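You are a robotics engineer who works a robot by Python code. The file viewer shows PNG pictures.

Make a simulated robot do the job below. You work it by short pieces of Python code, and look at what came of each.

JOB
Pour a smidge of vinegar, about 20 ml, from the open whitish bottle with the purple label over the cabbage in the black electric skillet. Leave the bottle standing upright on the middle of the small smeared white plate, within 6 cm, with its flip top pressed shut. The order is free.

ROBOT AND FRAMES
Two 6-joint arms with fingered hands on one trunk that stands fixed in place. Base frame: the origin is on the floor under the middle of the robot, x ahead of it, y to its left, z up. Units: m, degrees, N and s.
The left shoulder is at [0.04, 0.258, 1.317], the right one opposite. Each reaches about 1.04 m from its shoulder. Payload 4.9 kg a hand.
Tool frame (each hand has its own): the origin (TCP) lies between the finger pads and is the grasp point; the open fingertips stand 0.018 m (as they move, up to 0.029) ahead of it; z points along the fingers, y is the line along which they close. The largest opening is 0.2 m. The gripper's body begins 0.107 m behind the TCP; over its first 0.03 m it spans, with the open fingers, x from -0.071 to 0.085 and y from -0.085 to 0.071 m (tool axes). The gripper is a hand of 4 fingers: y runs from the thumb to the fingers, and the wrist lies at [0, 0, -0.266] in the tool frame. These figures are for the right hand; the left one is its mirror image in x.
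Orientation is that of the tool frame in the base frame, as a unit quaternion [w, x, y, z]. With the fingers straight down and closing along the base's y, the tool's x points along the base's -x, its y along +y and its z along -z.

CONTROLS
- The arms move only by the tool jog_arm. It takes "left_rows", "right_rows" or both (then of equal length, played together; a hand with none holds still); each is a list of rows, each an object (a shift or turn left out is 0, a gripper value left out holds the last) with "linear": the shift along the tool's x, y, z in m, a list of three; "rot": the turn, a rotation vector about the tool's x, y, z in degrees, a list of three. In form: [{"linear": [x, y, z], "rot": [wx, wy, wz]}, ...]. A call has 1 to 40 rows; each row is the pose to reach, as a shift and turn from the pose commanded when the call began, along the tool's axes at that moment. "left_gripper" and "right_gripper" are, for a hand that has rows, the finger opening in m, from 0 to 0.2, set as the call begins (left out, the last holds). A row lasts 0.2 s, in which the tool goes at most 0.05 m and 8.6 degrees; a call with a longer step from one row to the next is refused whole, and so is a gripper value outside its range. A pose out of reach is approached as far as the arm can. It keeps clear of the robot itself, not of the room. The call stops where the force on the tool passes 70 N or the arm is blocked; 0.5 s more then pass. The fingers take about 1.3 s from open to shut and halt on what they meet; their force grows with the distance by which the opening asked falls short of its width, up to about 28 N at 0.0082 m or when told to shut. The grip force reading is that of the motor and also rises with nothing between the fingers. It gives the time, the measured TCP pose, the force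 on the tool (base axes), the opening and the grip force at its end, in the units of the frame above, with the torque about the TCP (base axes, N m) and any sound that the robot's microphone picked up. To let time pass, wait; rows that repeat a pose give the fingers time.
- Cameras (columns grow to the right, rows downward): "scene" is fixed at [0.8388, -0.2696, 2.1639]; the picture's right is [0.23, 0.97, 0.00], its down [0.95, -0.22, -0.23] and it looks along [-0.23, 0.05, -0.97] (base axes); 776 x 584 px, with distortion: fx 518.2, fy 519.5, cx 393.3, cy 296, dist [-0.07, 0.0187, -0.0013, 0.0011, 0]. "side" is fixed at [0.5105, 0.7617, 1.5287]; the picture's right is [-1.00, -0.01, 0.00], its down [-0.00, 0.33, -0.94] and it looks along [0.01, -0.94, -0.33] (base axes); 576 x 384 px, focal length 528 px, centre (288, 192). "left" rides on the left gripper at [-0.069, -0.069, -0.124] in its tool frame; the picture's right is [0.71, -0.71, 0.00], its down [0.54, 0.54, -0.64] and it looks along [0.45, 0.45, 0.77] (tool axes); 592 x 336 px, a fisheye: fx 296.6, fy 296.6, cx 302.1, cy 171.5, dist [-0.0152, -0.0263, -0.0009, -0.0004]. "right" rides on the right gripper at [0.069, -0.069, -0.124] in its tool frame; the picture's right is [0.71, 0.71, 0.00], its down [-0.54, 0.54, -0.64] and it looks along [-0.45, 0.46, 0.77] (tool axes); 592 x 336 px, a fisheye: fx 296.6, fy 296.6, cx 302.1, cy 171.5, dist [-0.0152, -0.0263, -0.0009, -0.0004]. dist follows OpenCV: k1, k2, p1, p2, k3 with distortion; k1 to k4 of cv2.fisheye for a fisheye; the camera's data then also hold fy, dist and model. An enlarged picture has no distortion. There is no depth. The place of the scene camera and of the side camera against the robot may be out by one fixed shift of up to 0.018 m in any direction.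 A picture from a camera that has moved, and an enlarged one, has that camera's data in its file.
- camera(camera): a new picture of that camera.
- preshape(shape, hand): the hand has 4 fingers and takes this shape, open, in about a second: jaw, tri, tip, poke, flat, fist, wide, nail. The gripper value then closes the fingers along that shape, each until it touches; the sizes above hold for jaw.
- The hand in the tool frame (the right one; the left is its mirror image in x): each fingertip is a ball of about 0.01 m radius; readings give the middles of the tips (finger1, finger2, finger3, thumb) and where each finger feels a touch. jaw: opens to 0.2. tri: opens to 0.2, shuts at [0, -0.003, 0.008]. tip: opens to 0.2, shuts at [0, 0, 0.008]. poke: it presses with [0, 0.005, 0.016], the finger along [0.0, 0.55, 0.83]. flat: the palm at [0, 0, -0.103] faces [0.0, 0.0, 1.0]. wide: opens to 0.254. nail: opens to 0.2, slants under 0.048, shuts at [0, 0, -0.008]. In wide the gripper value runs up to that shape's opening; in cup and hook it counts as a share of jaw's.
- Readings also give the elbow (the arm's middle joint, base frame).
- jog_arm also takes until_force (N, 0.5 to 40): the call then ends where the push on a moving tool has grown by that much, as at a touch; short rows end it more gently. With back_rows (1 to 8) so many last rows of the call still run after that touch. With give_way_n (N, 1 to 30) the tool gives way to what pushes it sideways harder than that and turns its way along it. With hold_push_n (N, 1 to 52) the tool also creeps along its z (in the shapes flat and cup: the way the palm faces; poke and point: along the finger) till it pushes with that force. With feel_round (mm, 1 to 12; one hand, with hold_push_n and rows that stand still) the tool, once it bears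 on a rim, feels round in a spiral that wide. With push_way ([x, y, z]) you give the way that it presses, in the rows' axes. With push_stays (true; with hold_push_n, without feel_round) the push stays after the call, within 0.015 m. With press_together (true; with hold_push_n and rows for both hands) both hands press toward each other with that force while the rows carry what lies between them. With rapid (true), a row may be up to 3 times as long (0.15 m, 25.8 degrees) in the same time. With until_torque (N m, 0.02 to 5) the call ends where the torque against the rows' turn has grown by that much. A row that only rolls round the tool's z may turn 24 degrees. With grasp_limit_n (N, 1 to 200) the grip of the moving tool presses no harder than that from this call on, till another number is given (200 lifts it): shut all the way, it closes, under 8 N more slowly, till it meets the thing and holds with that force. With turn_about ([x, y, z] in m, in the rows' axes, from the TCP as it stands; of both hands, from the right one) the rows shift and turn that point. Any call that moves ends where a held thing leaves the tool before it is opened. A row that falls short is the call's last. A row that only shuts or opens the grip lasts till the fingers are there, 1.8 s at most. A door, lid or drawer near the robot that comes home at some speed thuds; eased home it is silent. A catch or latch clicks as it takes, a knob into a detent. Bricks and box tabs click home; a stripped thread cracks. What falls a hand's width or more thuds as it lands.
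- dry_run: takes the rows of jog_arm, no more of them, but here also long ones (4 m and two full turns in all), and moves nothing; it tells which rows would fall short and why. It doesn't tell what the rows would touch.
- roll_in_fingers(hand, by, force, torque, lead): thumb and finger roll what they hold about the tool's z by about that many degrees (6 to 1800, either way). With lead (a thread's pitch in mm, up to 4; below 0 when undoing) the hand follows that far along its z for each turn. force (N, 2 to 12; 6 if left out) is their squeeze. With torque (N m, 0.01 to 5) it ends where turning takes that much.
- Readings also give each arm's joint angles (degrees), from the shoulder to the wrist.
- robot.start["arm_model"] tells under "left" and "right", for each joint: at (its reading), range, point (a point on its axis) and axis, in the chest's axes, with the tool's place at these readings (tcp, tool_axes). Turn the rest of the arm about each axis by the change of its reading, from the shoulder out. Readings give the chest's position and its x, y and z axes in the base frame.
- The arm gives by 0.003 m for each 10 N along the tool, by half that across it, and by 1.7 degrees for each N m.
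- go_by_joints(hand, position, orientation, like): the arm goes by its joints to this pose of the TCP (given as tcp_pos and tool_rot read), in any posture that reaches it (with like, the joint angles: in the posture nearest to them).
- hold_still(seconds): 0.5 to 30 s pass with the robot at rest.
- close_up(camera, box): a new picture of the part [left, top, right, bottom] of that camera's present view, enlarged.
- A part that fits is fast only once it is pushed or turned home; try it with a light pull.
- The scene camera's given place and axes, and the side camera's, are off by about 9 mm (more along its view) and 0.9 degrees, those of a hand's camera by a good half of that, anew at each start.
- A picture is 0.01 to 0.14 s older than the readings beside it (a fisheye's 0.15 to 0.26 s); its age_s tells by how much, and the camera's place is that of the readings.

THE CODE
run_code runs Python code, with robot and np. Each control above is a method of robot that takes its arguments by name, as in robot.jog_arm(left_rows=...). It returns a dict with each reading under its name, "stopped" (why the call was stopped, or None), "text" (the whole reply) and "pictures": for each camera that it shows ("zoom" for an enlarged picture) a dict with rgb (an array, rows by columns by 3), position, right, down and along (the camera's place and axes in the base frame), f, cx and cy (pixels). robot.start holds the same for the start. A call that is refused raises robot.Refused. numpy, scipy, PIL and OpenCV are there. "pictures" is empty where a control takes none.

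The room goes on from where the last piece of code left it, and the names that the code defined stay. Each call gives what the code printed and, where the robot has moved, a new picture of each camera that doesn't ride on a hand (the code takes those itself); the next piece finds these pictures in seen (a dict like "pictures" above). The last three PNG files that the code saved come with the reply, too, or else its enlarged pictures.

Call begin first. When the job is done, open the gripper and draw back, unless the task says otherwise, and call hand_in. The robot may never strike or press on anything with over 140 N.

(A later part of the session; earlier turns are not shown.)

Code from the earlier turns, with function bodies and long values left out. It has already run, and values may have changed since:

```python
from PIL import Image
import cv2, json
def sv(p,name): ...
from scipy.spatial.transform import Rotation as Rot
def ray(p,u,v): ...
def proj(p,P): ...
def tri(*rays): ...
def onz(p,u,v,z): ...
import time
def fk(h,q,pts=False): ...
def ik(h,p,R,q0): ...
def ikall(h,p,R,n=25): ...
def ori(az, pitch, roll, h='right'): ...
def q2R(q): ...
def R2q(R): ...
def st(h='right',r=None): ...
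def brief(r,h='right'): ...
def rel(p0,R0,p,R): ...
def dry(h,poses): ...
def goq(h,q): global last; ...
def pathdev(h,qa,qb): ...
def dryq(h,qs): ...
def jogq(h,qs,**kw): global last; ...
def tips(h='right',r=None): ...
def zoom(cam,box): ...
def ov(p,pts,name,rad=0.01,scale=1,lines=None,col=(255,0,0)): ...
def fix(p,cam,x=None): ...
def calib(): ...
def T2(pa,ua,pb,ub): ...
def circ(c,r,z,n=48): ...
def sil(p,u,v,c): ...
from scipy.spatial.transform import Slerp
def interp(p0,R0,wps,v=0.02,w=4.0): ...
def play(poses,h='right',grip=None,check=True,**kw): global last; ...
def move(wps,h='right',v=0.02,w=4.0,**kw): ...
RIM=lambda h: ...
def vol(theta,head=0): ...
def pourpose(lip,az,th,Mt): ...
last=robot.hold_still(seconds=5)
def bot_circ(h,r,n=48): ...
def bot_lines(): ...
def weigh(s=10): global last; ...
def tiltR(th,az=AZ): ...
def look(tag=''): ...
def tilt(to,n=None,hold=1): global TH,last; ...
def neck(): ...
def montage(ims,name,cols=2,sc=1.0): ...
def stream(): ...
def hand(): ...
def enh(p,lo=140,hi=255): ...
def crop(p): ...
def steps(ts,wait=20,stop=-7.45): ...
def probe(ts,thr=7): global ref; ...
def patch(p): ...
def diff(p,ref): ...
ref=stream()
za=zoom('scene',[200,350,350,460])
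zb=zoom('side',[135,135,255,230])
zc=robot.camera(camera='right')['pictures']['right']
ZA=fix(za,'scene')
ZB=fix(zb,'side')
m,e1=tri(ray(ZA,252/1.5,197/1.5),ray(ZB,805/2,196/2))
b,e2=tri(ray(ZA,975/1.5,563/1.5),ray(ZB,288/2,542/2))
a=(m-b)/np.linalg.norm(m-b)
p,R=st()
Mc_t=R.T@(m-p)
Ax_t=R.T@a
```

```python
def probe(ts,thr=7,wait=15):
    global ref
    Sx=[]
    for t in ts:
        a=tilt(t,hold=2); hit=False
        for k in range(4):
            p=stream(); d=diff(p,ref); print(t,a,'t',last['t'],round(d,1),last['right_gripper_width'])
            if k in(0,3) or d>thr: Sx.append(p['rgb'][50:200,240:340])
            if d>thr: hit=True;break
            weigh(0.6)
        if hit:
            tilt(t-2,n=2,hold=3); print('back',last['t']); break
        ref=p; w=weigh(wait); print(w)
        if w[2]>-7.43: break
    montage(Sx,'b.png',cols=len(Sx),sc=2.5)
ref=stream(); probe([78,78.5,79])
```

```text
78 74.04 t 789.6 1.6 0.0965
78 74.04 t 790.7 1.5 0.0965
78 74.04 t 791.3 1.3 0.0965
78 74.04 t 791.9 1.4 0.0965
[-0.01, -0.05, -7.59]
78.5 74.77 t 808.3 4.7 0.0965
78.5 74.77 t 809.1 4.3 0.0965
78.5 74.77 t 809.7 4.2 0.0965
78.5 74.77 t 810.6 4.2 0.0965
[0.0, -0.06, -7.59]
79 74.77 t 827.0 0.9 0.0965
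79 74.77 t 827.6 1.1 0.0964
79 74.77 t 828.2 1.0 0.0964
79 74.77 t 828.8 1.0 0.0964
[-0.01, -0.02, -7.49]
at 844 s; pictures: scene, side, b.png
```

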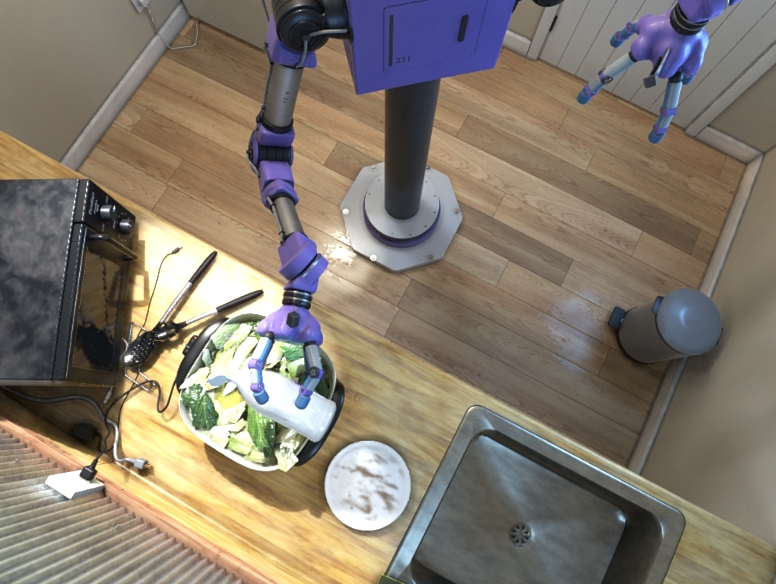

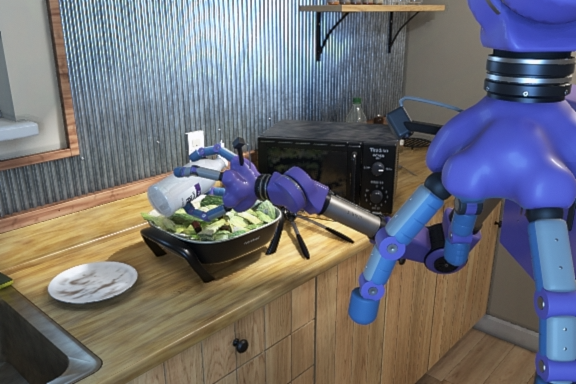

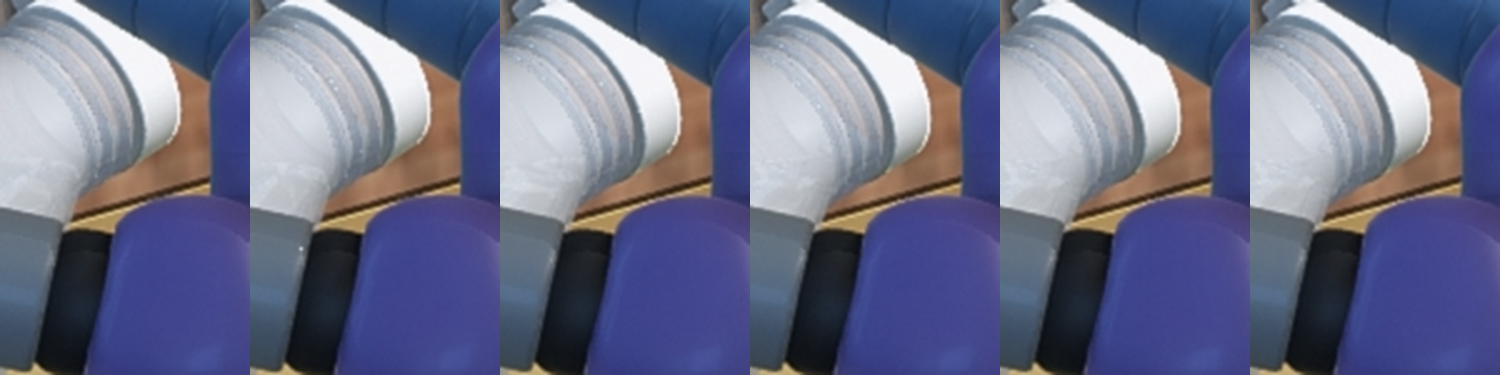

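```python
def patch(p): 
    g=cv2.GaussianBlur(p['rgb'].astype(np.float32),(0,0),0.8); return g[116:128,296:320]
ref=stream(); probe([79.5,80],thr=8)
sv({'rgb':enh(neck(),120,255)},'a.png')
```

```text
79.5 75.43 t 845.3 22.0 0.0964
back 846.9
at 847 s; pictures: scene, side, b.png, a.png
```

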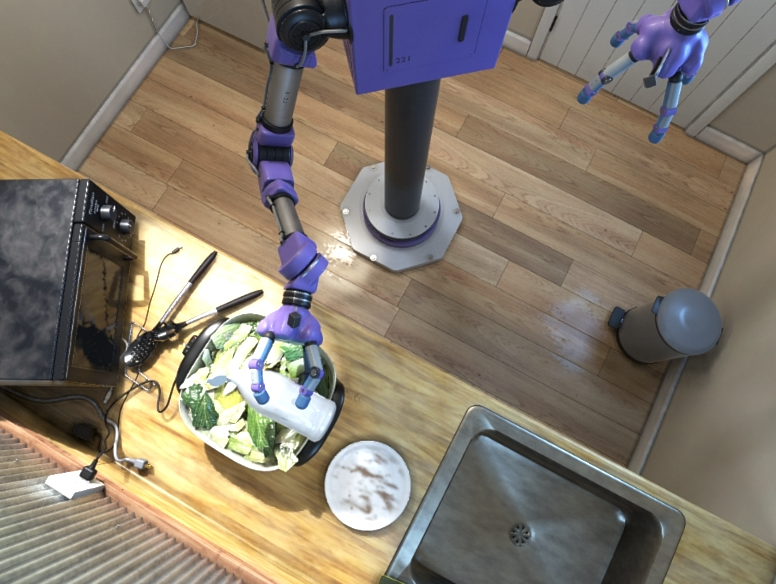

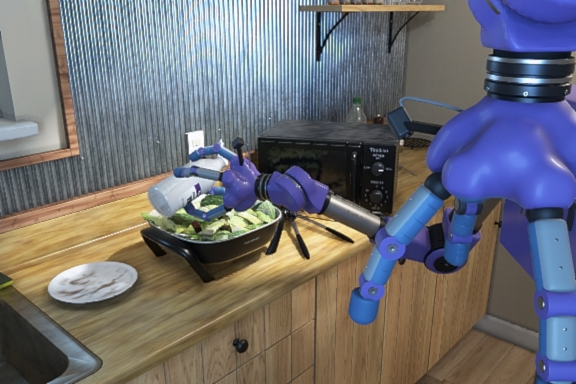

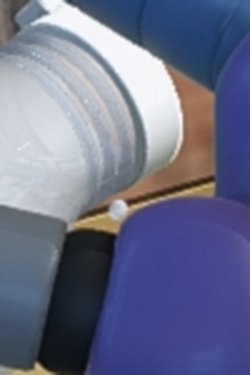

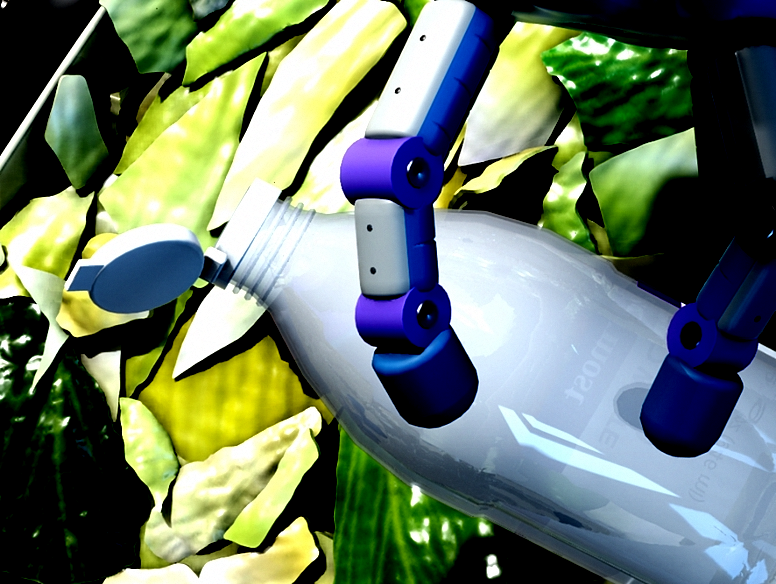

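```python
print(tilt(79.0,hold=2)); a=tilt(79.5,hold=1); print(a,last['t'])
Sx=[];W=[]
for k in range(6):
    Sx.append(stream()['rgb'][50:384,220:340]); W.append(weigh(1.5)[2])
print(W,last['right_gripper_width'])
W=[]
for k in range(3):
    W.append(weigh(15)[2]); Sx.append(stream()['rgb'][50:384,220:340]); print(W[-1],last['t'],last['right_gripper_width'])
    if W[-1]>-7.3: tilt(77,n=2); break
p,R=st(); print(np.degrees(np.arccos((R@Ax_t)[2])))
montage(Sx,'b.png',cols=len(Sx),sc=1.5); sv(zoom('scene',[170,300,370,480]),'a.png')
```

```text
74.94
75.32 849.7
[-7.47, -7.4, -7.46, -7.38, -7.71, -7.74] 0.0965
-7.51 874.2 0.0965
-7.52 889.2 0.0965
-7.5 904.2 0.0965
75.31512432242303
at 904 s; pictures: scene, side, b.png, a.png
```

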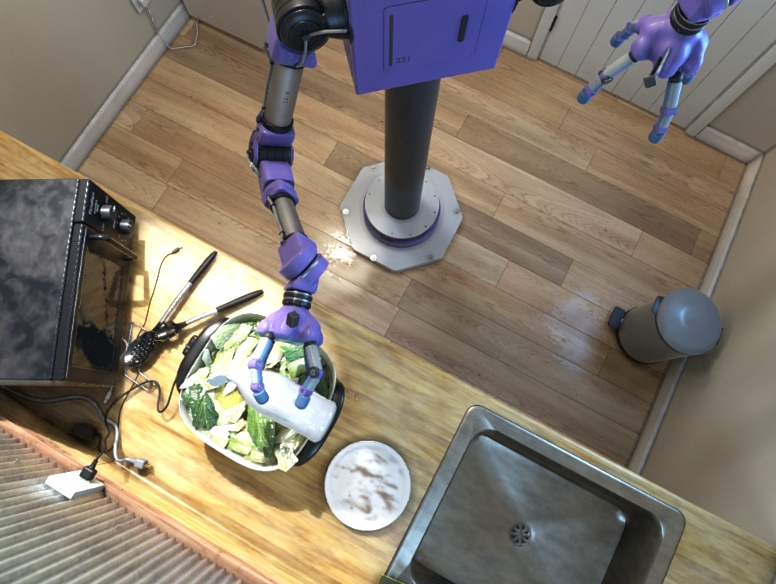

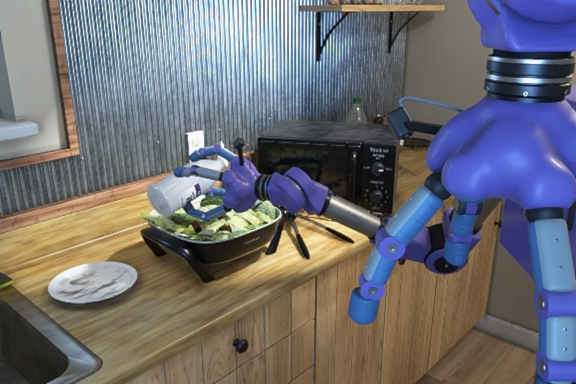

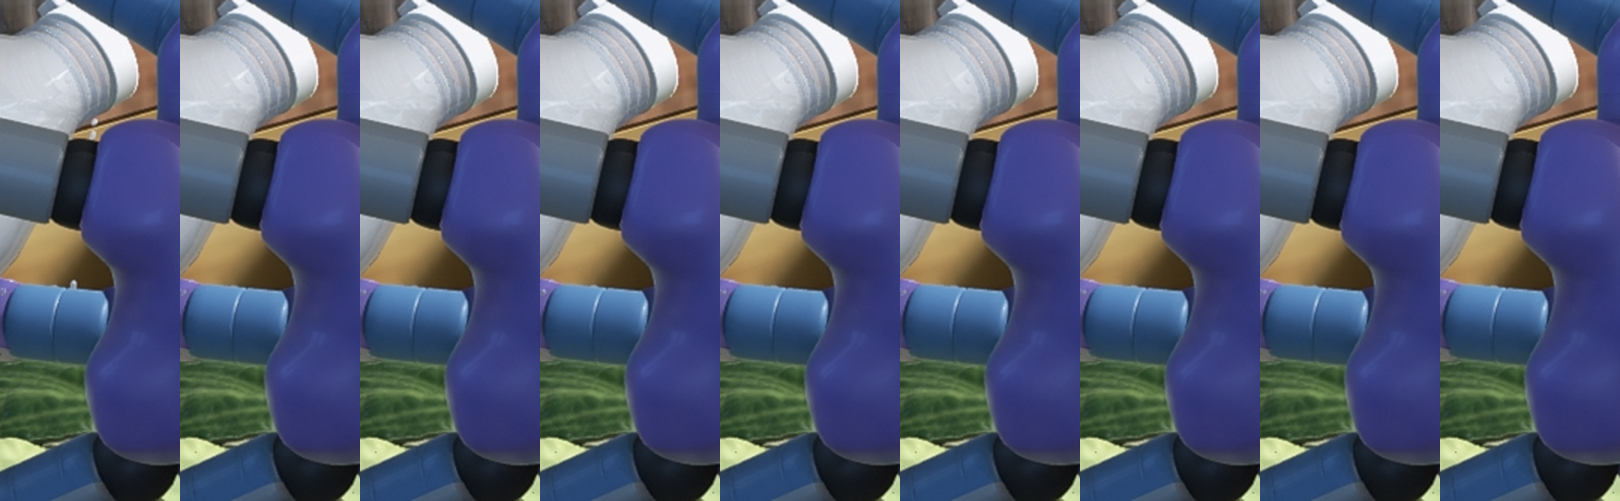

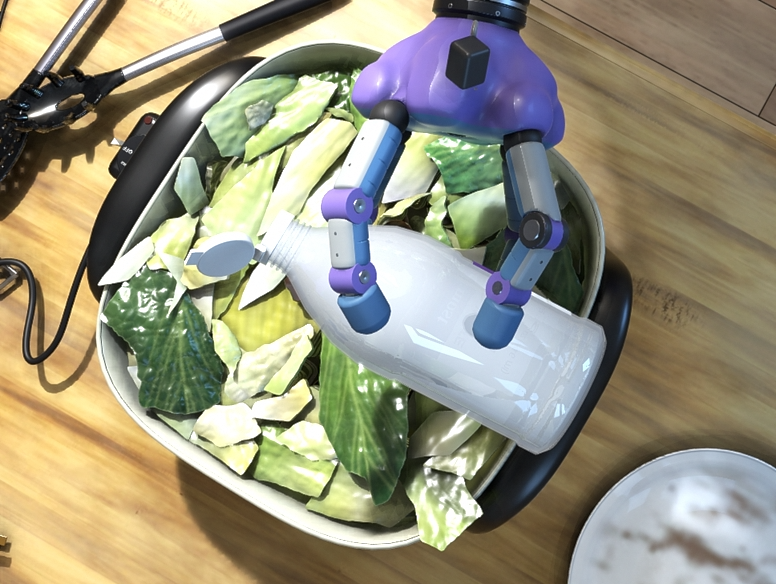

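```python
ZS=fix(stream(),'side'); p,R=st(); m=p+R@Mc_t; a=R@Ax_t; hdir=np.r_[a[:2],0]/np.linalg.norm(a[:2]); nrm=np.cross(hdir,[0,0,1])
dn=np.array([0,0,-1.]); dn=dn-a*(dn@a); dn/=np.linalg.norm(dn); lip=m+0.0135*dn
print('lip',lip,proj(ZS,lip),proj(ZS,lip-[0,0,.03]),proj(ZS,lip-[0,0,.07]))
for u,v in [(95,122),(93,134),(74,285)]:
    o,d=ray(ZS,220+u/1.5,50+v/1.5); P=o+d*((lip-o)@nrm)/(d@nrm); print('drop fwd',round((P-lip)@hdir,4),'down',round(lip[2]-P[2],4))
for i,t in enumerate(tips()): print(i,'fwd',round((t-lip)@hdir,4),'side',round((t-lip)@nrm,4),'down',round(lip[2]-t[2],4))
for loc in [[-0.003,0.07,-0.012],[0,0.085,-0.052],[0,0.05,-0.107]]:
    t=p+R@np.array(loc); print(loc,'fwd',round((t-lip)@hdir,4),'side',round((t-lip)@nrm,4),'down',round(lip[2]-t[2],4))
Image.fromarray(Sx[0]).resize((360,1002),Image.LANCZOS).save('a.png')
```

```text
lip [ 0.6816 -0.5463  1.1568] [[285.9911 104.159 ]] [[289.0498 170.7494]] [[293.0606 258.0712]]
drop fwd -0.0022 down 0.0118
drop fwd -0.0032 down 0.0152
drop fwd -0.0131 down 0.0584
0 fwd -0.0862 side -0.0103 down -0.0326
1 fwd -0.0641 side -0.0164 down 0.053
2 fwd -0.1289 side 0.0055 down 0.0712
3 fwd -0.1502 side 0.0116 down -0.0174
[-0.003, 0.07, -0.012] fwd -0.0439 side -0.0018 down 0.0574
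[0, 0.085, -0.052] fwd -0.0178 side 0.0318 down 0.062
[0, 0.05, -0.107] fwd -0.028 side 0.0925 down 0.0404
at 904 s; pictures: a.png
```

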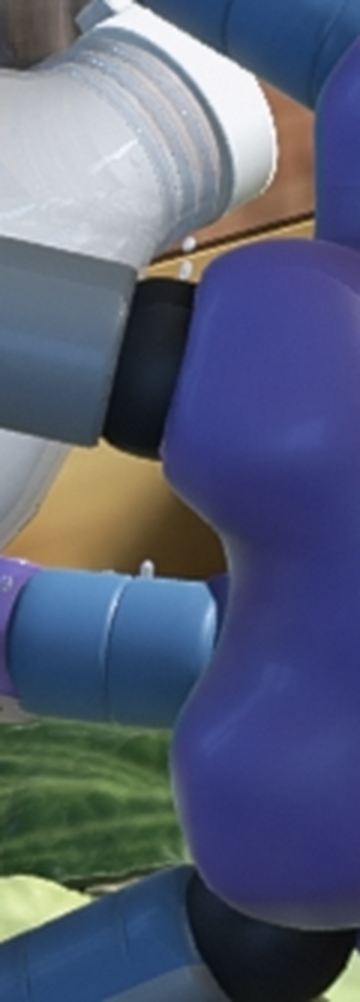

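```python
def pourstep(t,nw=3):
    a=tilt(t,n=1,hold=1); print(t,a,last['t'],last['right_joint angles'])
    Sx=[]
    for k in range(8):
        Sx.append(stream()['rgb'][50:384,220:340])
        if k==0: sv(neck(),'a.png')
        weigh(0.5 if k<5 else 2)
    W=[]
    for k in range(nw):
        W.append(weigh(10 if k==0 else 30)[2]); print(W[-1],last['t'],last['right_gripper_width'])
        if W[-1]>-7.25: tilt(t-2.5,n=2); print('tipped back'); break
    Sx.append(stream()['rgb'][50:384,220:340])
    montage(Sx,'b.png',cols=len(Sx),sc=1.5)
pourstep(79.9)
```

```text
79.9 75.84 904.6 [11.0, 23.5, 0.0, 109.1, 144.1, 49.2, -25.9]
-7.49 927.7 0.0964
-7.42 957.7 0.0964
-7.39 987.7 0.0959
at 988 s; pictures: scene, side, a.png, b.png
```

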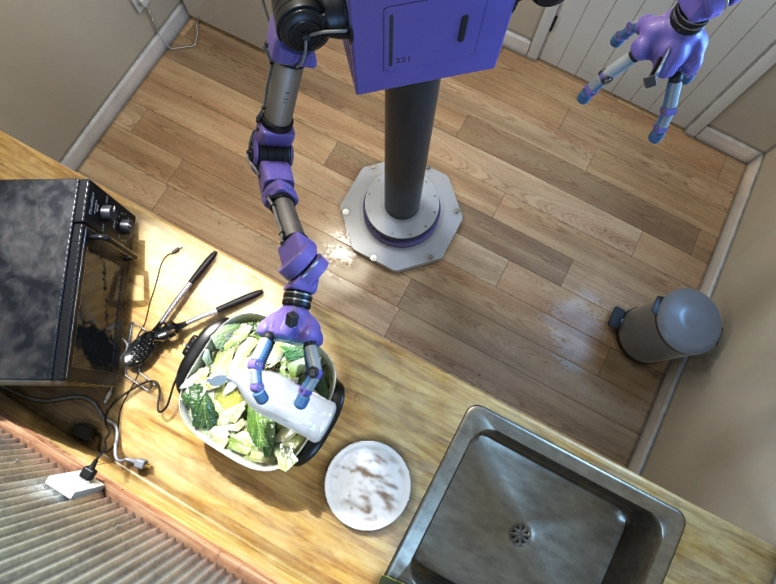

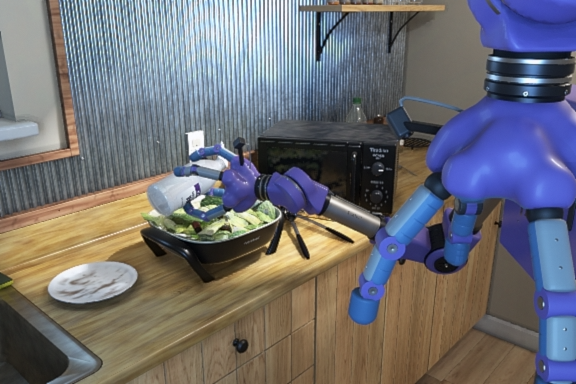

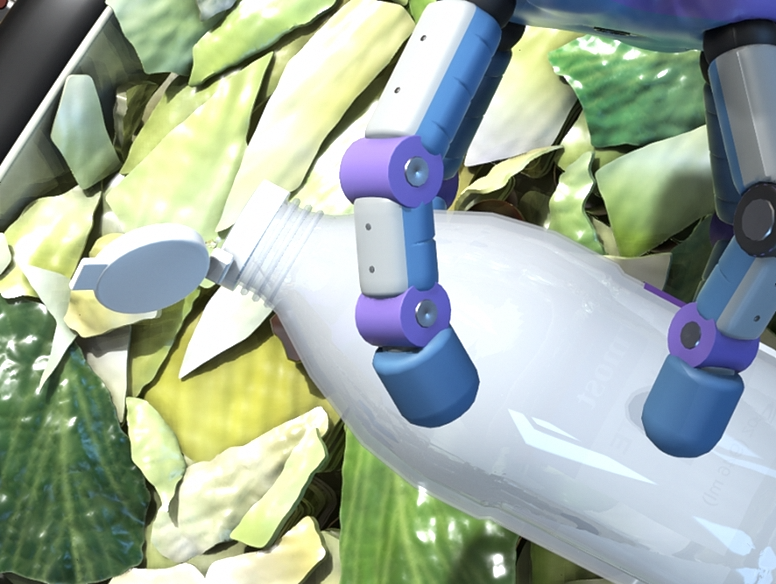

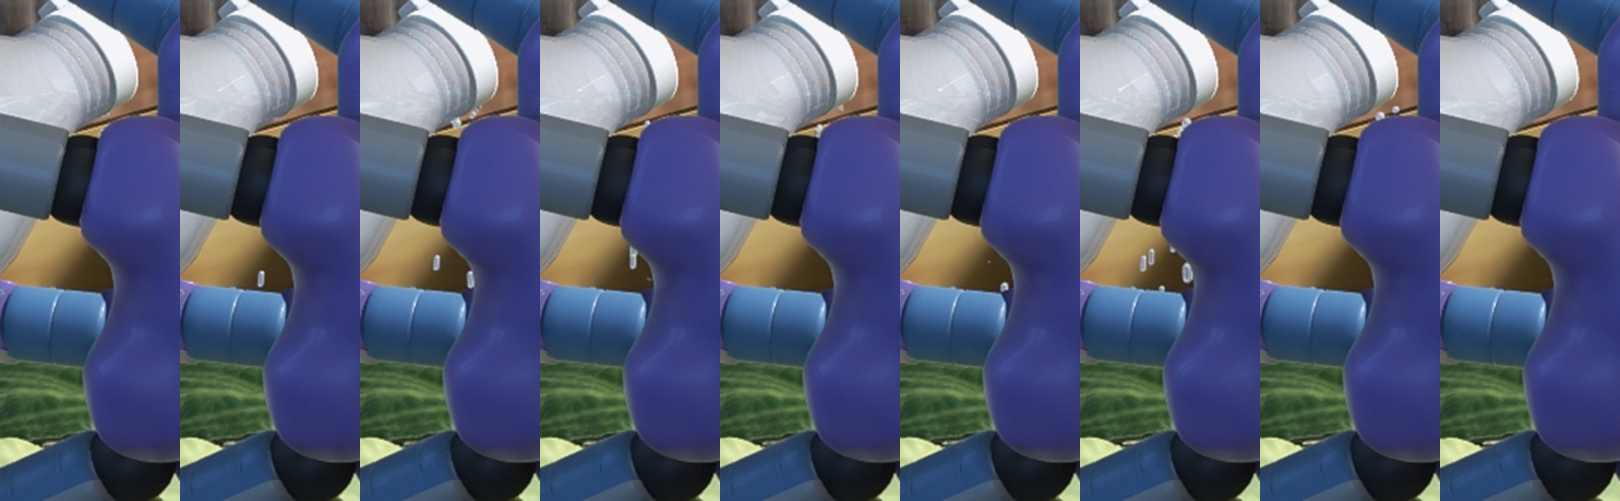

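```python
W=[];Sx=[]
for k in range(3):
    W.append(weigh(30)[2]); Sx.append(stream()['rgb'][50:384,220:340]); print(W[-1],last['right_gripper_width'])
print(np.mean(W)); brief(last); montage(Sx,'b.png',cols=len(Sx),sc=1.5)
```

```text
Traceback (most recent call last):
  File "code45", line 4, in <module>
    W.append(weigh(30)[2]); Sx.append(stream()['rgb'][50:384,220:340]); print(W[-1],last['right_gripper_width'])
             ~~~~~^^^^
  File "code26", line 4, in weigh
    last=robot.hold_still(seconds=s); return last['right_mean force']
Refused: the controller broke the call off; the robot may have moved
at 1003 s; pictures: scene, side
```

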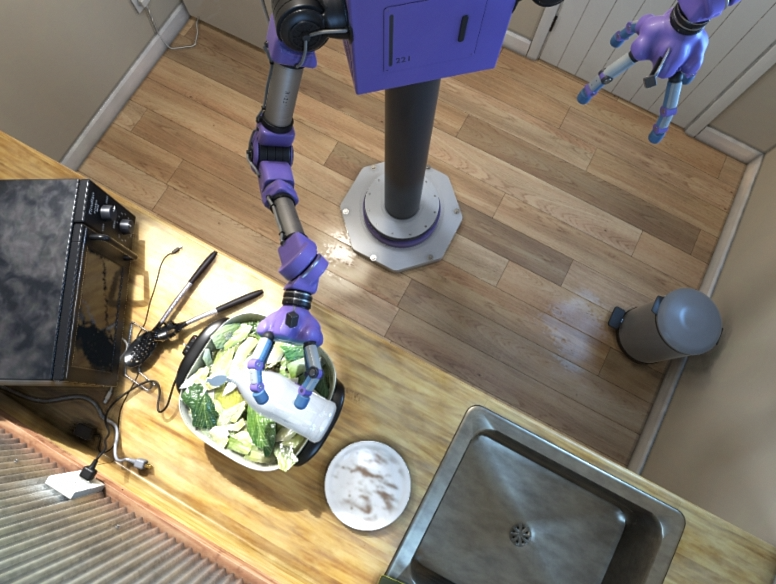

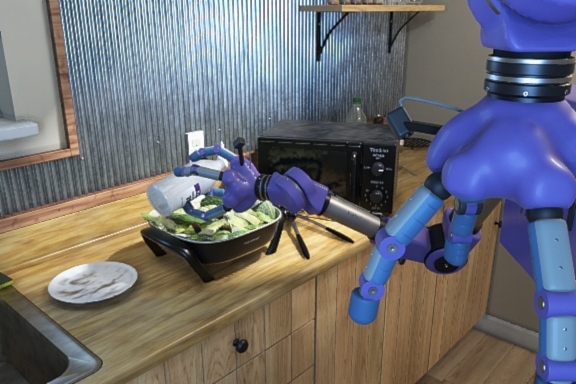

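```python
last=robot.hold_still(seconds=1); print(last['text'])
ov(stream(),[],'b.png',scale=1.5)
```

```text
t: 1004.5
left_tcp_pos: [0.3292, 0.3634, 1.2975]
left_tool_rot: [0.0, 0.0, 1.0, 0.0]
left_wrist_force: [0.3, -0.3, 1.0]
left_mean force: [0.08, -0.04, -0.12]
left_wrist_torque: [-0.02, -0.01, 0.04]
left_gripper_width: 0.1995
left_gripper_force: 0.1
left_shape: jaw
left_fingertips: [[-0.1095, -0.0002, 0.0086], [0.0006, 0.1104, 0.0078], [0.1104, -0.0003, 0.0069], [0.0005, -0.1105, 0.0085]]
left_joint angles: [24.1, 135.6, 0.0, 128.6, -71.9, 102.5, -95.9]
left_elbow: [-0.0404, 0.522, 1.5731]
right_tcp_pos: [0.7455, -0.4676, 1.1414]
right_tool_rot: [-0.077, 0.631, -0.344, 0.691]
right_wrist_force: [1.0, 0.4, -7.0]
right_mean force: [-0.05, 0.06, -7.48]
right_wrist_torque: [-0.15, 0.2, 0.01]
right_gripper_width: 0.0953
right_gripper_force: 21.9
right_shape: jaw
right_fingertips: [[0.0506, -0.0121, 0.0064], [-0.007, 0.0552, 0.0081], [-0.0601, 0.0101, 0.008], [0.0005, -0.0582, 0.007]]
right_touch: [[0.0461, -0.0087, 0.006], [-0.0037, 0.0489, 0.0071], [-0.0551, 0.0051, 0.0084], [-0.0039, -0.053, 0.0086]]
right_joint angles: [11.0, 23.5, 0.0, 109.1, 144.1, 49.2, -25.8]
right_elbow: [0.1402, -0.4081, 0.9877]
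chest position: [0.0005, -0.0001, 1.3164]
chest axes: [[1.0, 0.0, -0.0003], [0.0, 1.0, 0.0002], [0.0003, -0.0002, 1.0]]
at 1005 s; pictures: scene, side, b.png
```

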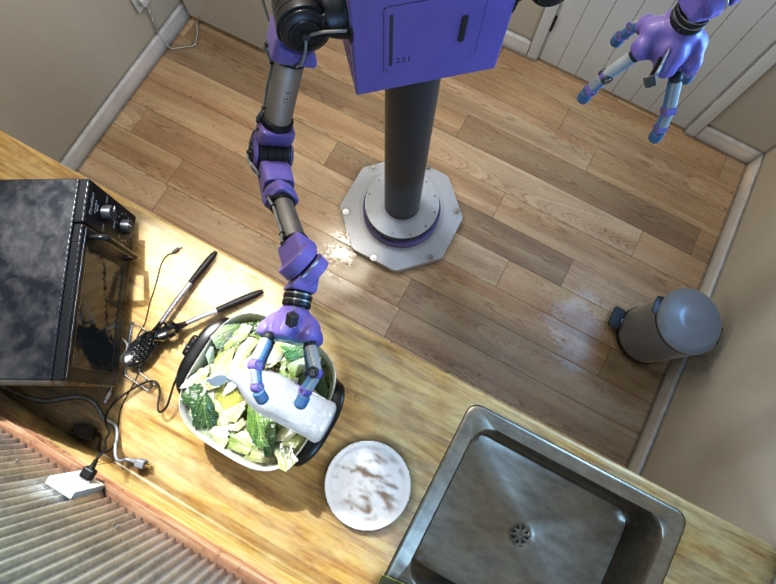

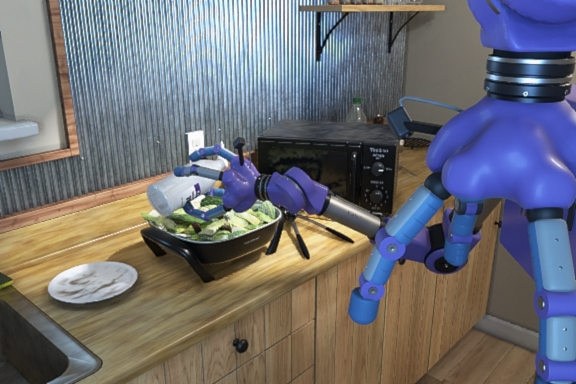

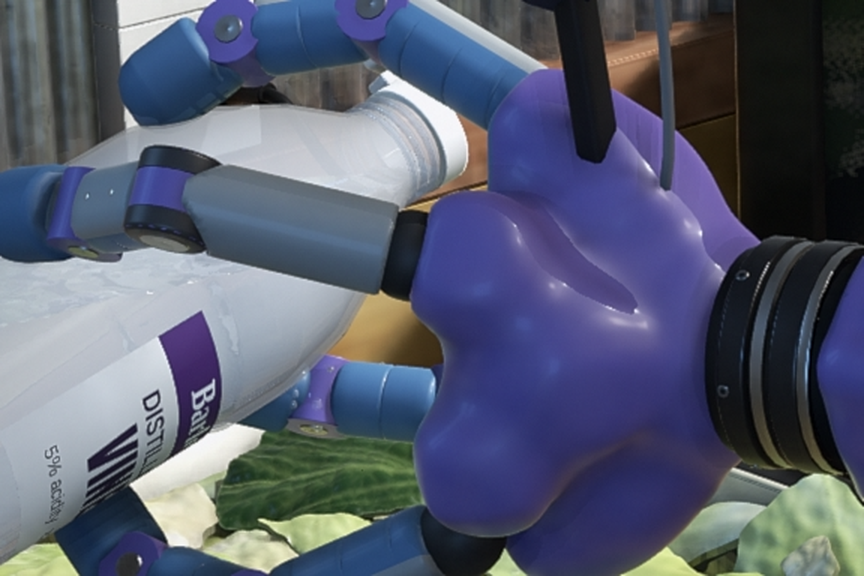

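```python
W=[]
for k in range(5):
    t0=time.time(); W.append(weigh(8)[2]); print(W[-1],last['right_gripper_width'],round(time.time()-t0,1))
print(np.mean(W))
```

```text
-7.43 0.0953 160.1
-7.32 0.0953 17.1
-7.35 0.0953 15.9
-7.48 0.0953 14.0
-7.43 0.0953 16.3
-7.402000000000001
at 1047 s; pictures: scene, side
```

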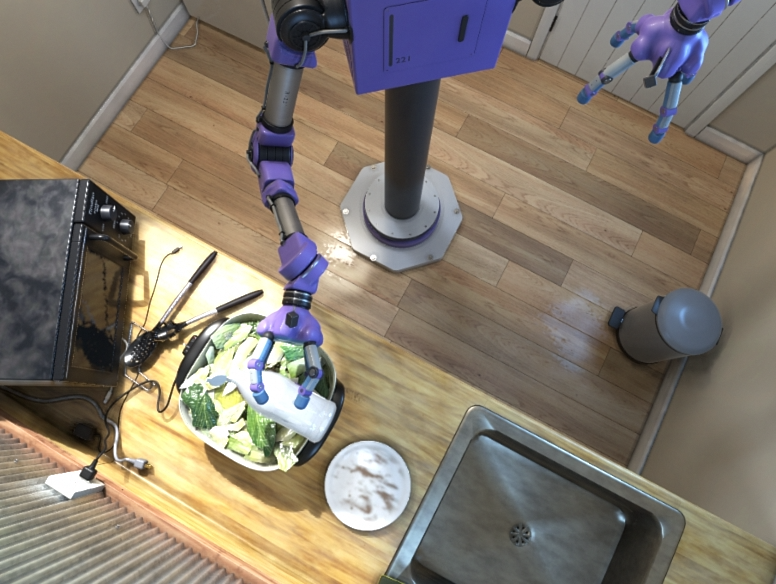

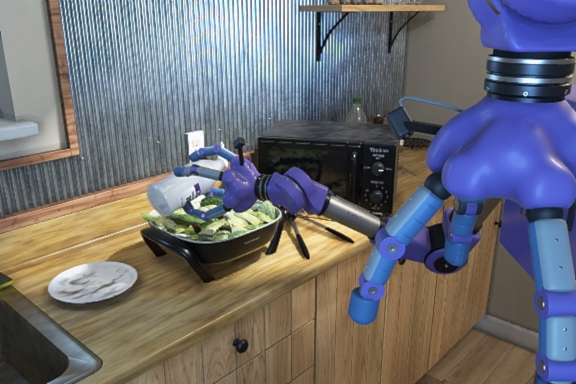

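```python
a=tilt(80.2,n=1,hold=1); print(a,last['t'],last['right_joint angles'])
Sx=[]
for k in range(6):
    weigh(0.6 if k<3 else 2); Sx.append(stream()['rgb'][50:384,220:340])
W=[]
for k in range(6):
    t0=time.time(); W.append(weigh(8)[2]); print(W[-1],last['t'],last['right_gripper_width'],round(time.time()-t0,1))
    if k in (0,2,5): Sx.append(stream()['rgb'][50:384,220:340])
    if len(W)>1 and np.mean(W[-2:])>-7.24: tilt(77,n=3); print('tipped back'); break
print(np.mean(W[1:])); montage(Sx,'b.png',cols=len(Sx),sc=1.5)
```

```text
76.27 1047.9 [11.0, 23.4, 0.0, 108.9, 143.9, 48.8, -25.2]
Traceback (most recent call last):
  File "code48", line 8, in <module>
    t0=time.time(); W.append(weigh(8)[2]); print(W[-1],last['t'],last['right_gripper_width'],round(time.time()-t0,1))
                             ~~~~~^^^
  File "code26", line 4, in weigh
    last=robot.hold_still(seconds=s); return last['right_mean force']
Refused: the controller broke the call off; the robot may have moved
at 1066 s; pictures: scene, side, 399_zoom.png, 401_zoom.png, 403_zoom.png
```

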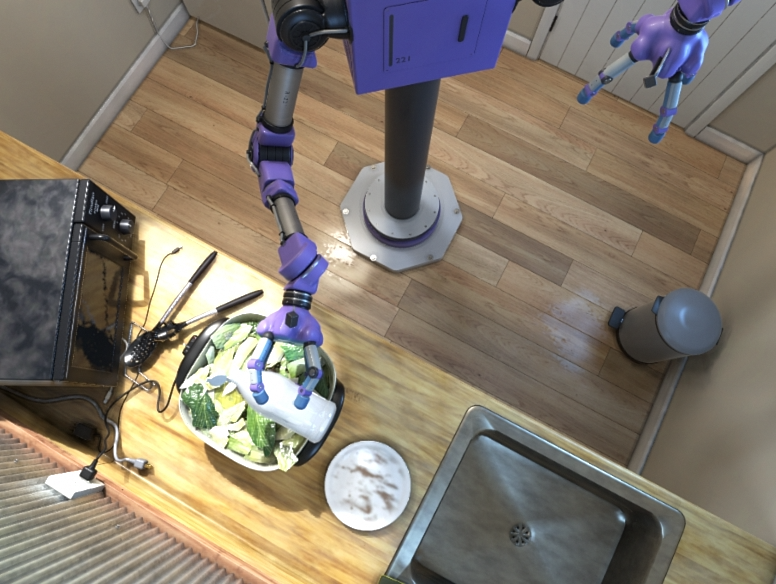

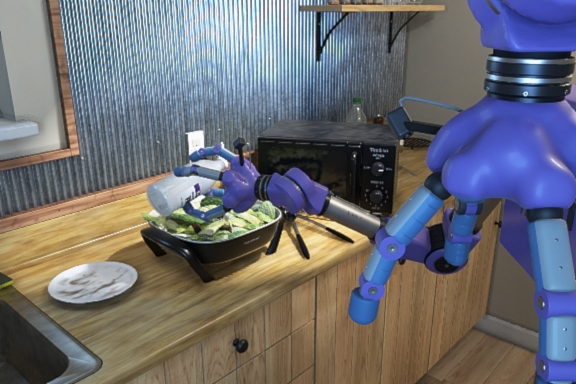

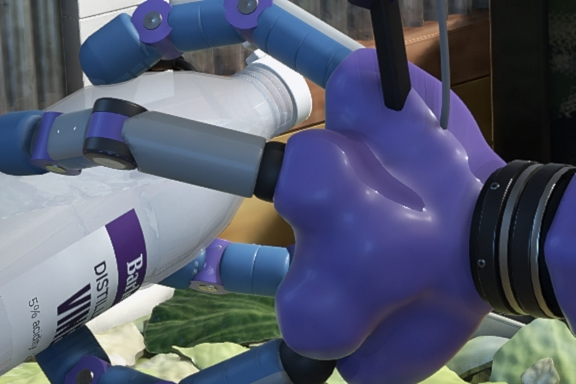

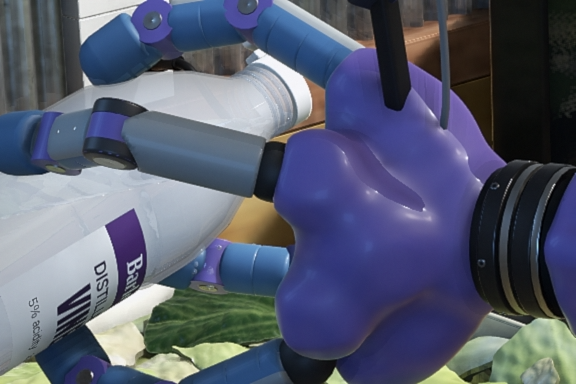

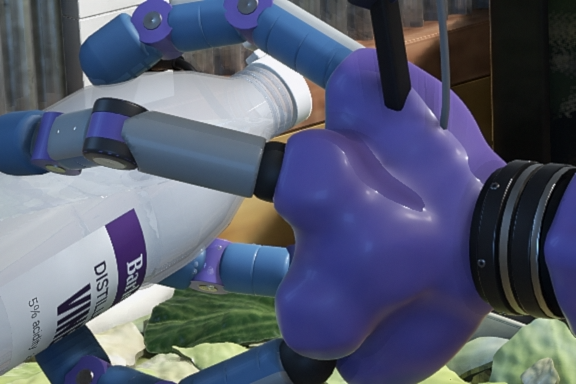

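```python
def weighn(n,s=2,tmax=600):
    W=[];t0=time.time();dt=[]
    for k in range(n):
        t1=time.time()
        try: W.append(weigh(s)[2])
        except robot.Refused as e: print('broke off',e); break
        dt.append(round(time.time()-t1))
        if time.time()-t0>tmax: break
    print('n',len(W),'mean',round(np.mean(W),3),'wall',dt,'width',last['right_gripper_width'],'t',last['t']); return W
Sx.append(stream()['rgb'][50:384,220:340])
W1=weighn(20)
Sx.append(stream()['rgb'][50:384,220:340]); montage(Sx,'b.png',cols=len(Sx),sc=1.5)
```

```text
n 20 mean -7.374 wall [117, 150, 79, 5, 4, 5, 5, 5, 5, 4, 5, 5, 6, 5, 5, 5, 5, 5, 5, 5] width 0.0954 t 1109.0
at 1109 s; pictures: scene, side, b.png
```

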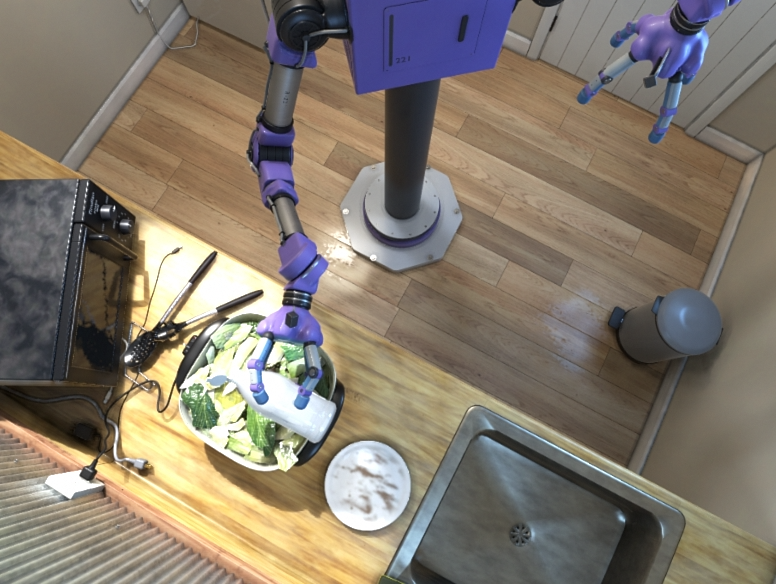

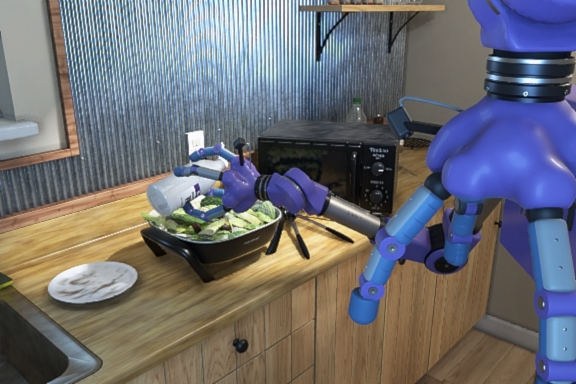

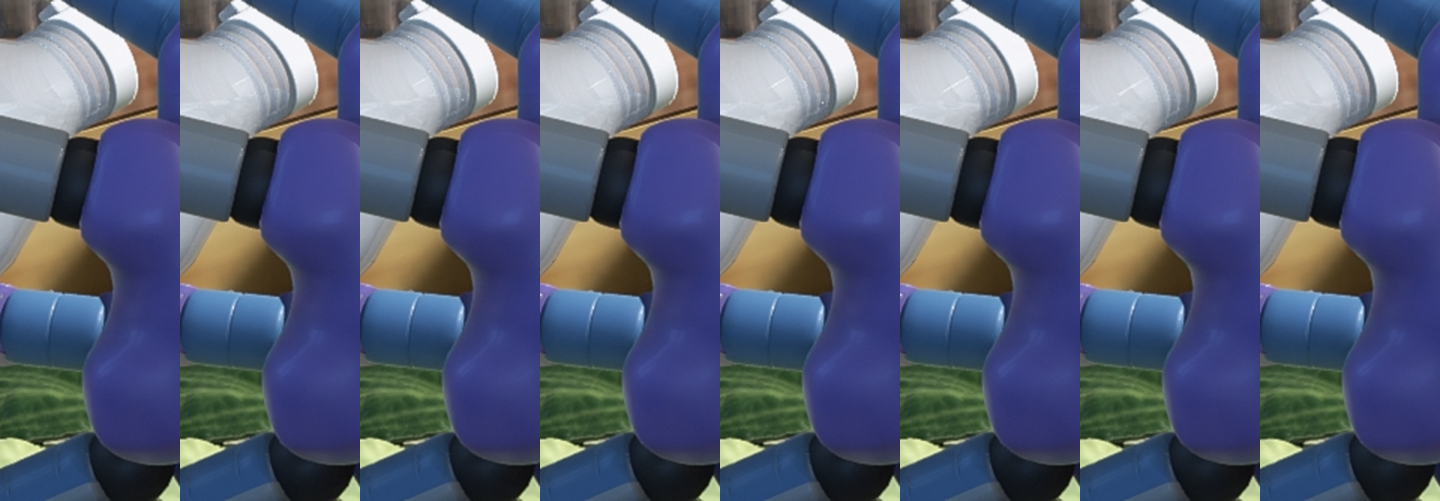

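```python
W2=weighn(25,4); print(np.mean(W1[5:]),np.mean(W2), 'loss ml',(7.533+(np.sum(W1[5:])*2+np.sum(W2)*4)/(30+4*len(W2)))/9.81/1.005*1000)
z=zoom('side',[180,170,240,215]); ov(z,[],'b.png',scale=1.5)
```

```text
n 25 mean -7.316 wall [11, 11, 9, 8, 7, 6, 6, 7, 6, 7, 7, 180, 157, 25, 7, 7, 8, 8, 10, 10, 10, 9, 13, 11, 12] width 0.0949 t 1209.4
-7.402666666666667 -7.3156 loss ml 20.01285035654474
at 1209 s; pictures: scene, side, b.png
```

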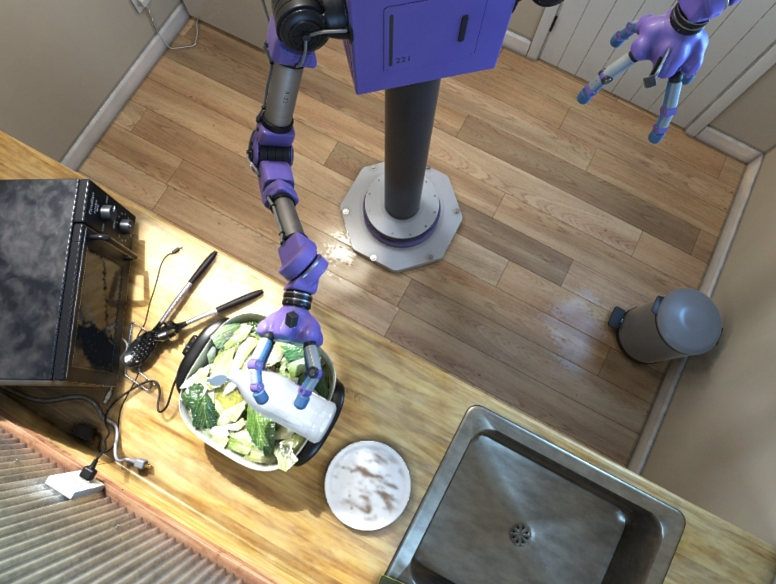

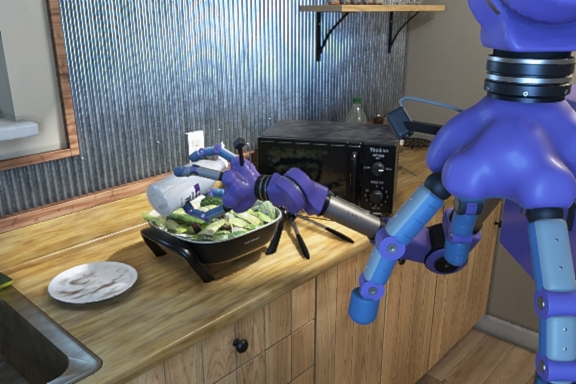

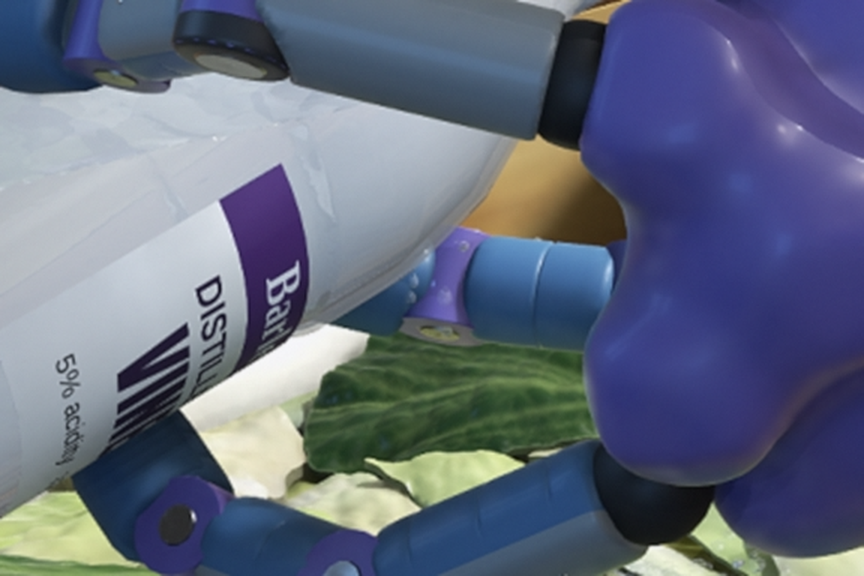

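```python
t0=time.time()
print(tilt(77,n=4,hold=1),round(time.time()-t0))
print(tilt(70,n=7,hold=1),round(time.time()-t0)); brief(last)
za=zoom('scene',[200,350,350,460]); zb=zoom('side',[135,135,255,230])
ZA=fix(za,'scene');ZB=fix(zb,'side')
ov(ZA,[],'a.png',scale=1,lines=bot_lines()); ov(ZB,[],'b.png',scale=1.5,lines=bot_lines())
```

```text
73.22 52
65.95 149
t 1212.5 stopped None
   right_tcp_pos [0.747, -0.4668, 1.1406]
   right_tool_rot [-0.014, 0.666, -0.295, 0.685]
   right_wrist_force [0.3, -0.1, -7.5]
   right_wrist_torque [-0.17, 0.2, 0.0]
   right_gripper_width 0.0948
   right_gripper_force 22.7
   right_fingertips [[0.0512, -0.0135, 0.007], [-0.007, 0.0542, 0.0084], [-0.0601, 0.0101, 0.008], [0.0005, -0.0582, 0.007]]
   right_touch [[0.0447, -0.0096, 0.0062], [-0.0033, 0.049, 0.0078], [-0.0544, 0.0055, 0.0087], [-0.0037, -0.0528, 0.0082]]
   right_joint angles [11.7, 23.1, 0.0, 109.3, 144.8, 51.6, -38.2]
   right_elbow [0.1412, -0.4043, 0.9856]
   right joints allow a turn about the tool's z of [210.0, -130.0]
  > right joints allow a turn about the tool's z of: [210.0, -130.0]
at 1213 s; pictures: scene, side, a.png, b.png
```

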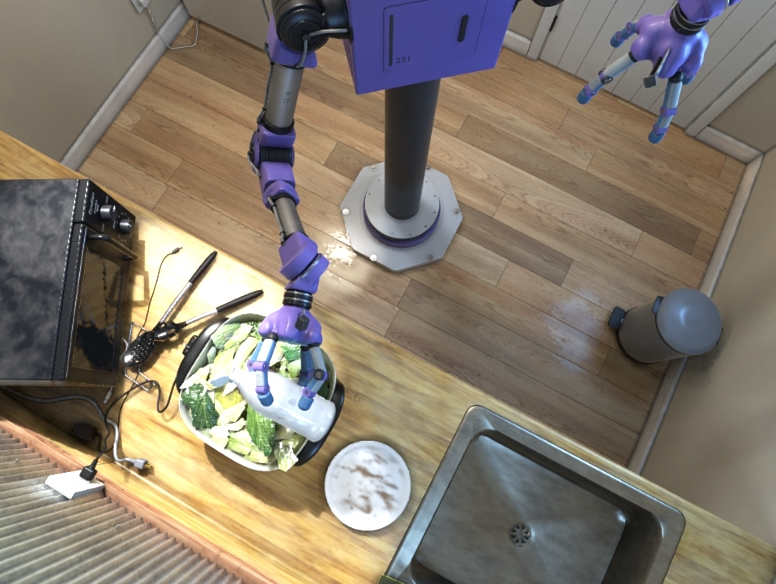

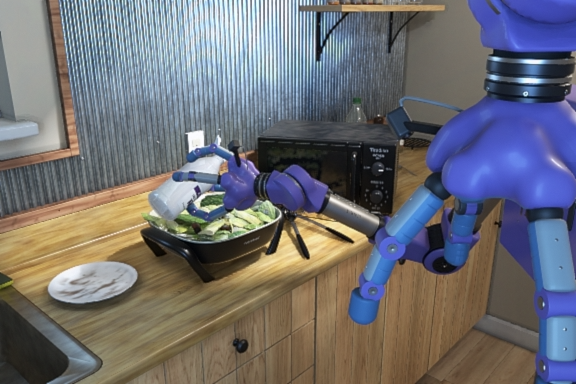

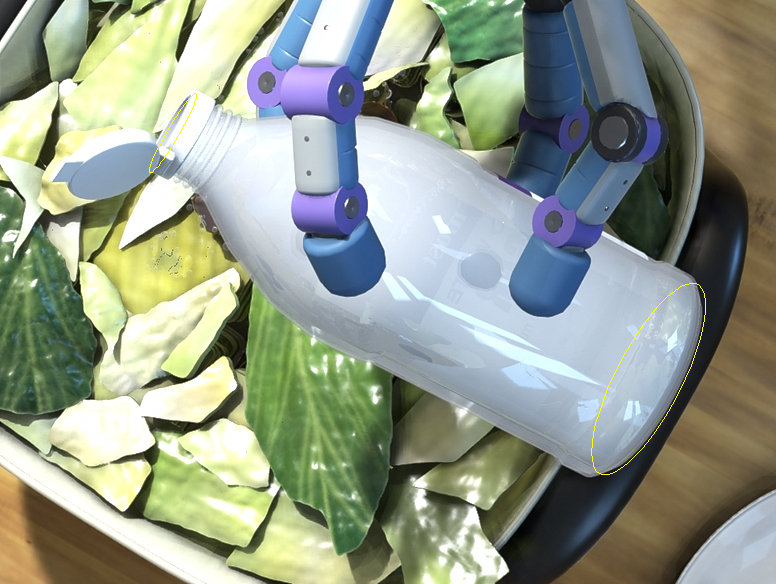

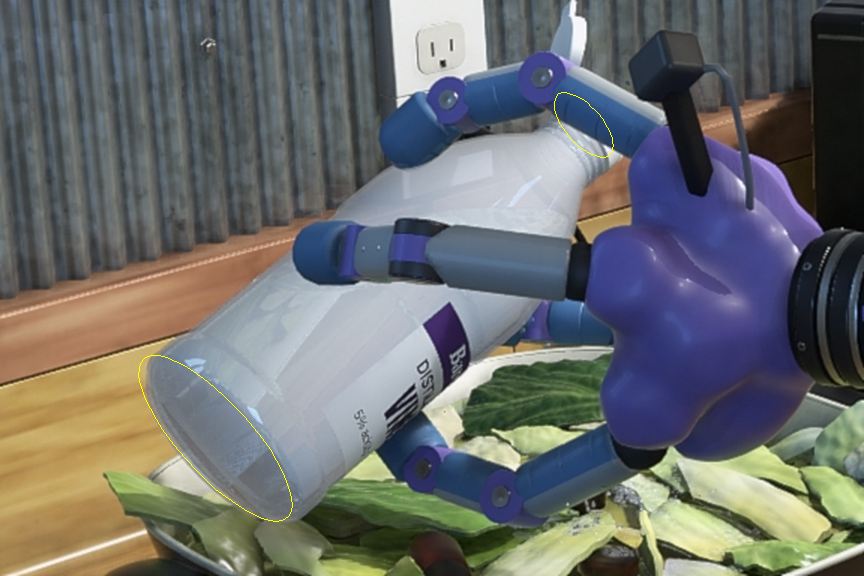

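```python
def upright(az):
    R=ori(az,18,-90); a=R@Ax_t; v=np.cross(a,[0,0,1.]); R=Rot.from_rotvec(v/np.linalg.norm(v)*np.arcsin(np.linalg.norm(v))).as_matrix()@R
    z=R[:,2]; return Rot.from_euler('z',az-np.degrees(np.arctan2(z[1],z[0])),degrees=True).as_matrix()@R
def botinfo():
    p,R=st(); a=R@Ax_t; m=p+R@Mc_t; print('tcp',p,'mouth',m,'bottom',m-.2116*a,'tilt',round(np.degrees(np.arccos(a[2])),1),'width',last['right_gripper_width'],'stop',last['stopped'],last['right_joint angles'])
p0,R0=st(); RU=upright(-18); PL=np.array([.976,-.345])
Bt=Mc_t-.2116*Ax_t
PU=np.r_[PL,.925]-RU@Bt; print(PU,RU[:,2])
sl=Slerp([0,1],Rot.from_matrix([R0,RU]))
WP=[(np.array([.765,-.45,1.175]),sl(.15).as_matrix()),(np.array([.80,-.42,1.185]),sl(.4).as_matrix()),(np.array([.88,-.37,1.18]),sl(.7).as_matrix()),(PU+[-.01,0,.10],sl(.95).as_matrix()),(PU+[0,0,.04],RU),(PU,RU)]
qq=np.array(last['right_joint angles'])
for p,R in WP:
    qq,e=ik('right',p,R,qq); a=R@Ax_t; b=p+R@Bt; print(qq.round(0),round(e,4),'bottom',b,'low',round(b[2]-.043*np.sqrt(1-a[2]**2),3),'tilt',round(np.degrees(np.arccos(min(1,a[2]))),0))
print(dry('right',interp(p0,R0,WP,.03,6)).split('\n')[0])
t0=time.time(); move(WP[:1],v=0.005,w=1.5); botinfo(); print(time.time()-t0)
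```

```text
[ 0.9719 -0.3467  1.0346] [ 0.9025 -0.2932 -0.3155]
[ 18.  21.   0. 109. 149.  57. -58.] 0.0 bottom [ 0.8265 -0.3805  1.1166] low 1.081 tilt 56.0
[ 25.  15.   0. 104. 151.  61. -84.] 0.0 bottom [ 0.8461 -0.3639  1.1028] low 1.075 tilt 40.0
[  37.    5.    0.   88.  147.   60. -109.] 0.0 bottom [ 0.9052 -0.3381  1.0781] low 1.064 tilt 20.0
[  48.    1.    0.   64.  143.   50. -117.] 0.0 bottom [ 0.9694 -0.3397  1.0254] low 1.023 tilt 3.0
[  48.    1.    0.   56.  141.   43. -113.] 0.0 bottom [ 0.976 -0.345  0.965] low 0.965 tilt 0.0
[  47.    1.    0.   52.  139.   38. -107.] 0.0 bottom [ 0.976 -0.345  0.925] low 0.925 tilt 0.0
every row is in reach
tcp [ 0.7645 -0.4506  1.1754] mouth [ 0.714  -0.5165  1.2349] bottom [ 0.826  -0.381   1.1171] tilt 56.2 width 0.0947 stop None [17.5, 20.9, 0.0, 109.2, 149.2, 56.9, -57.9]
140.9085464477539
at 1219 s; pictures: scene, side
```

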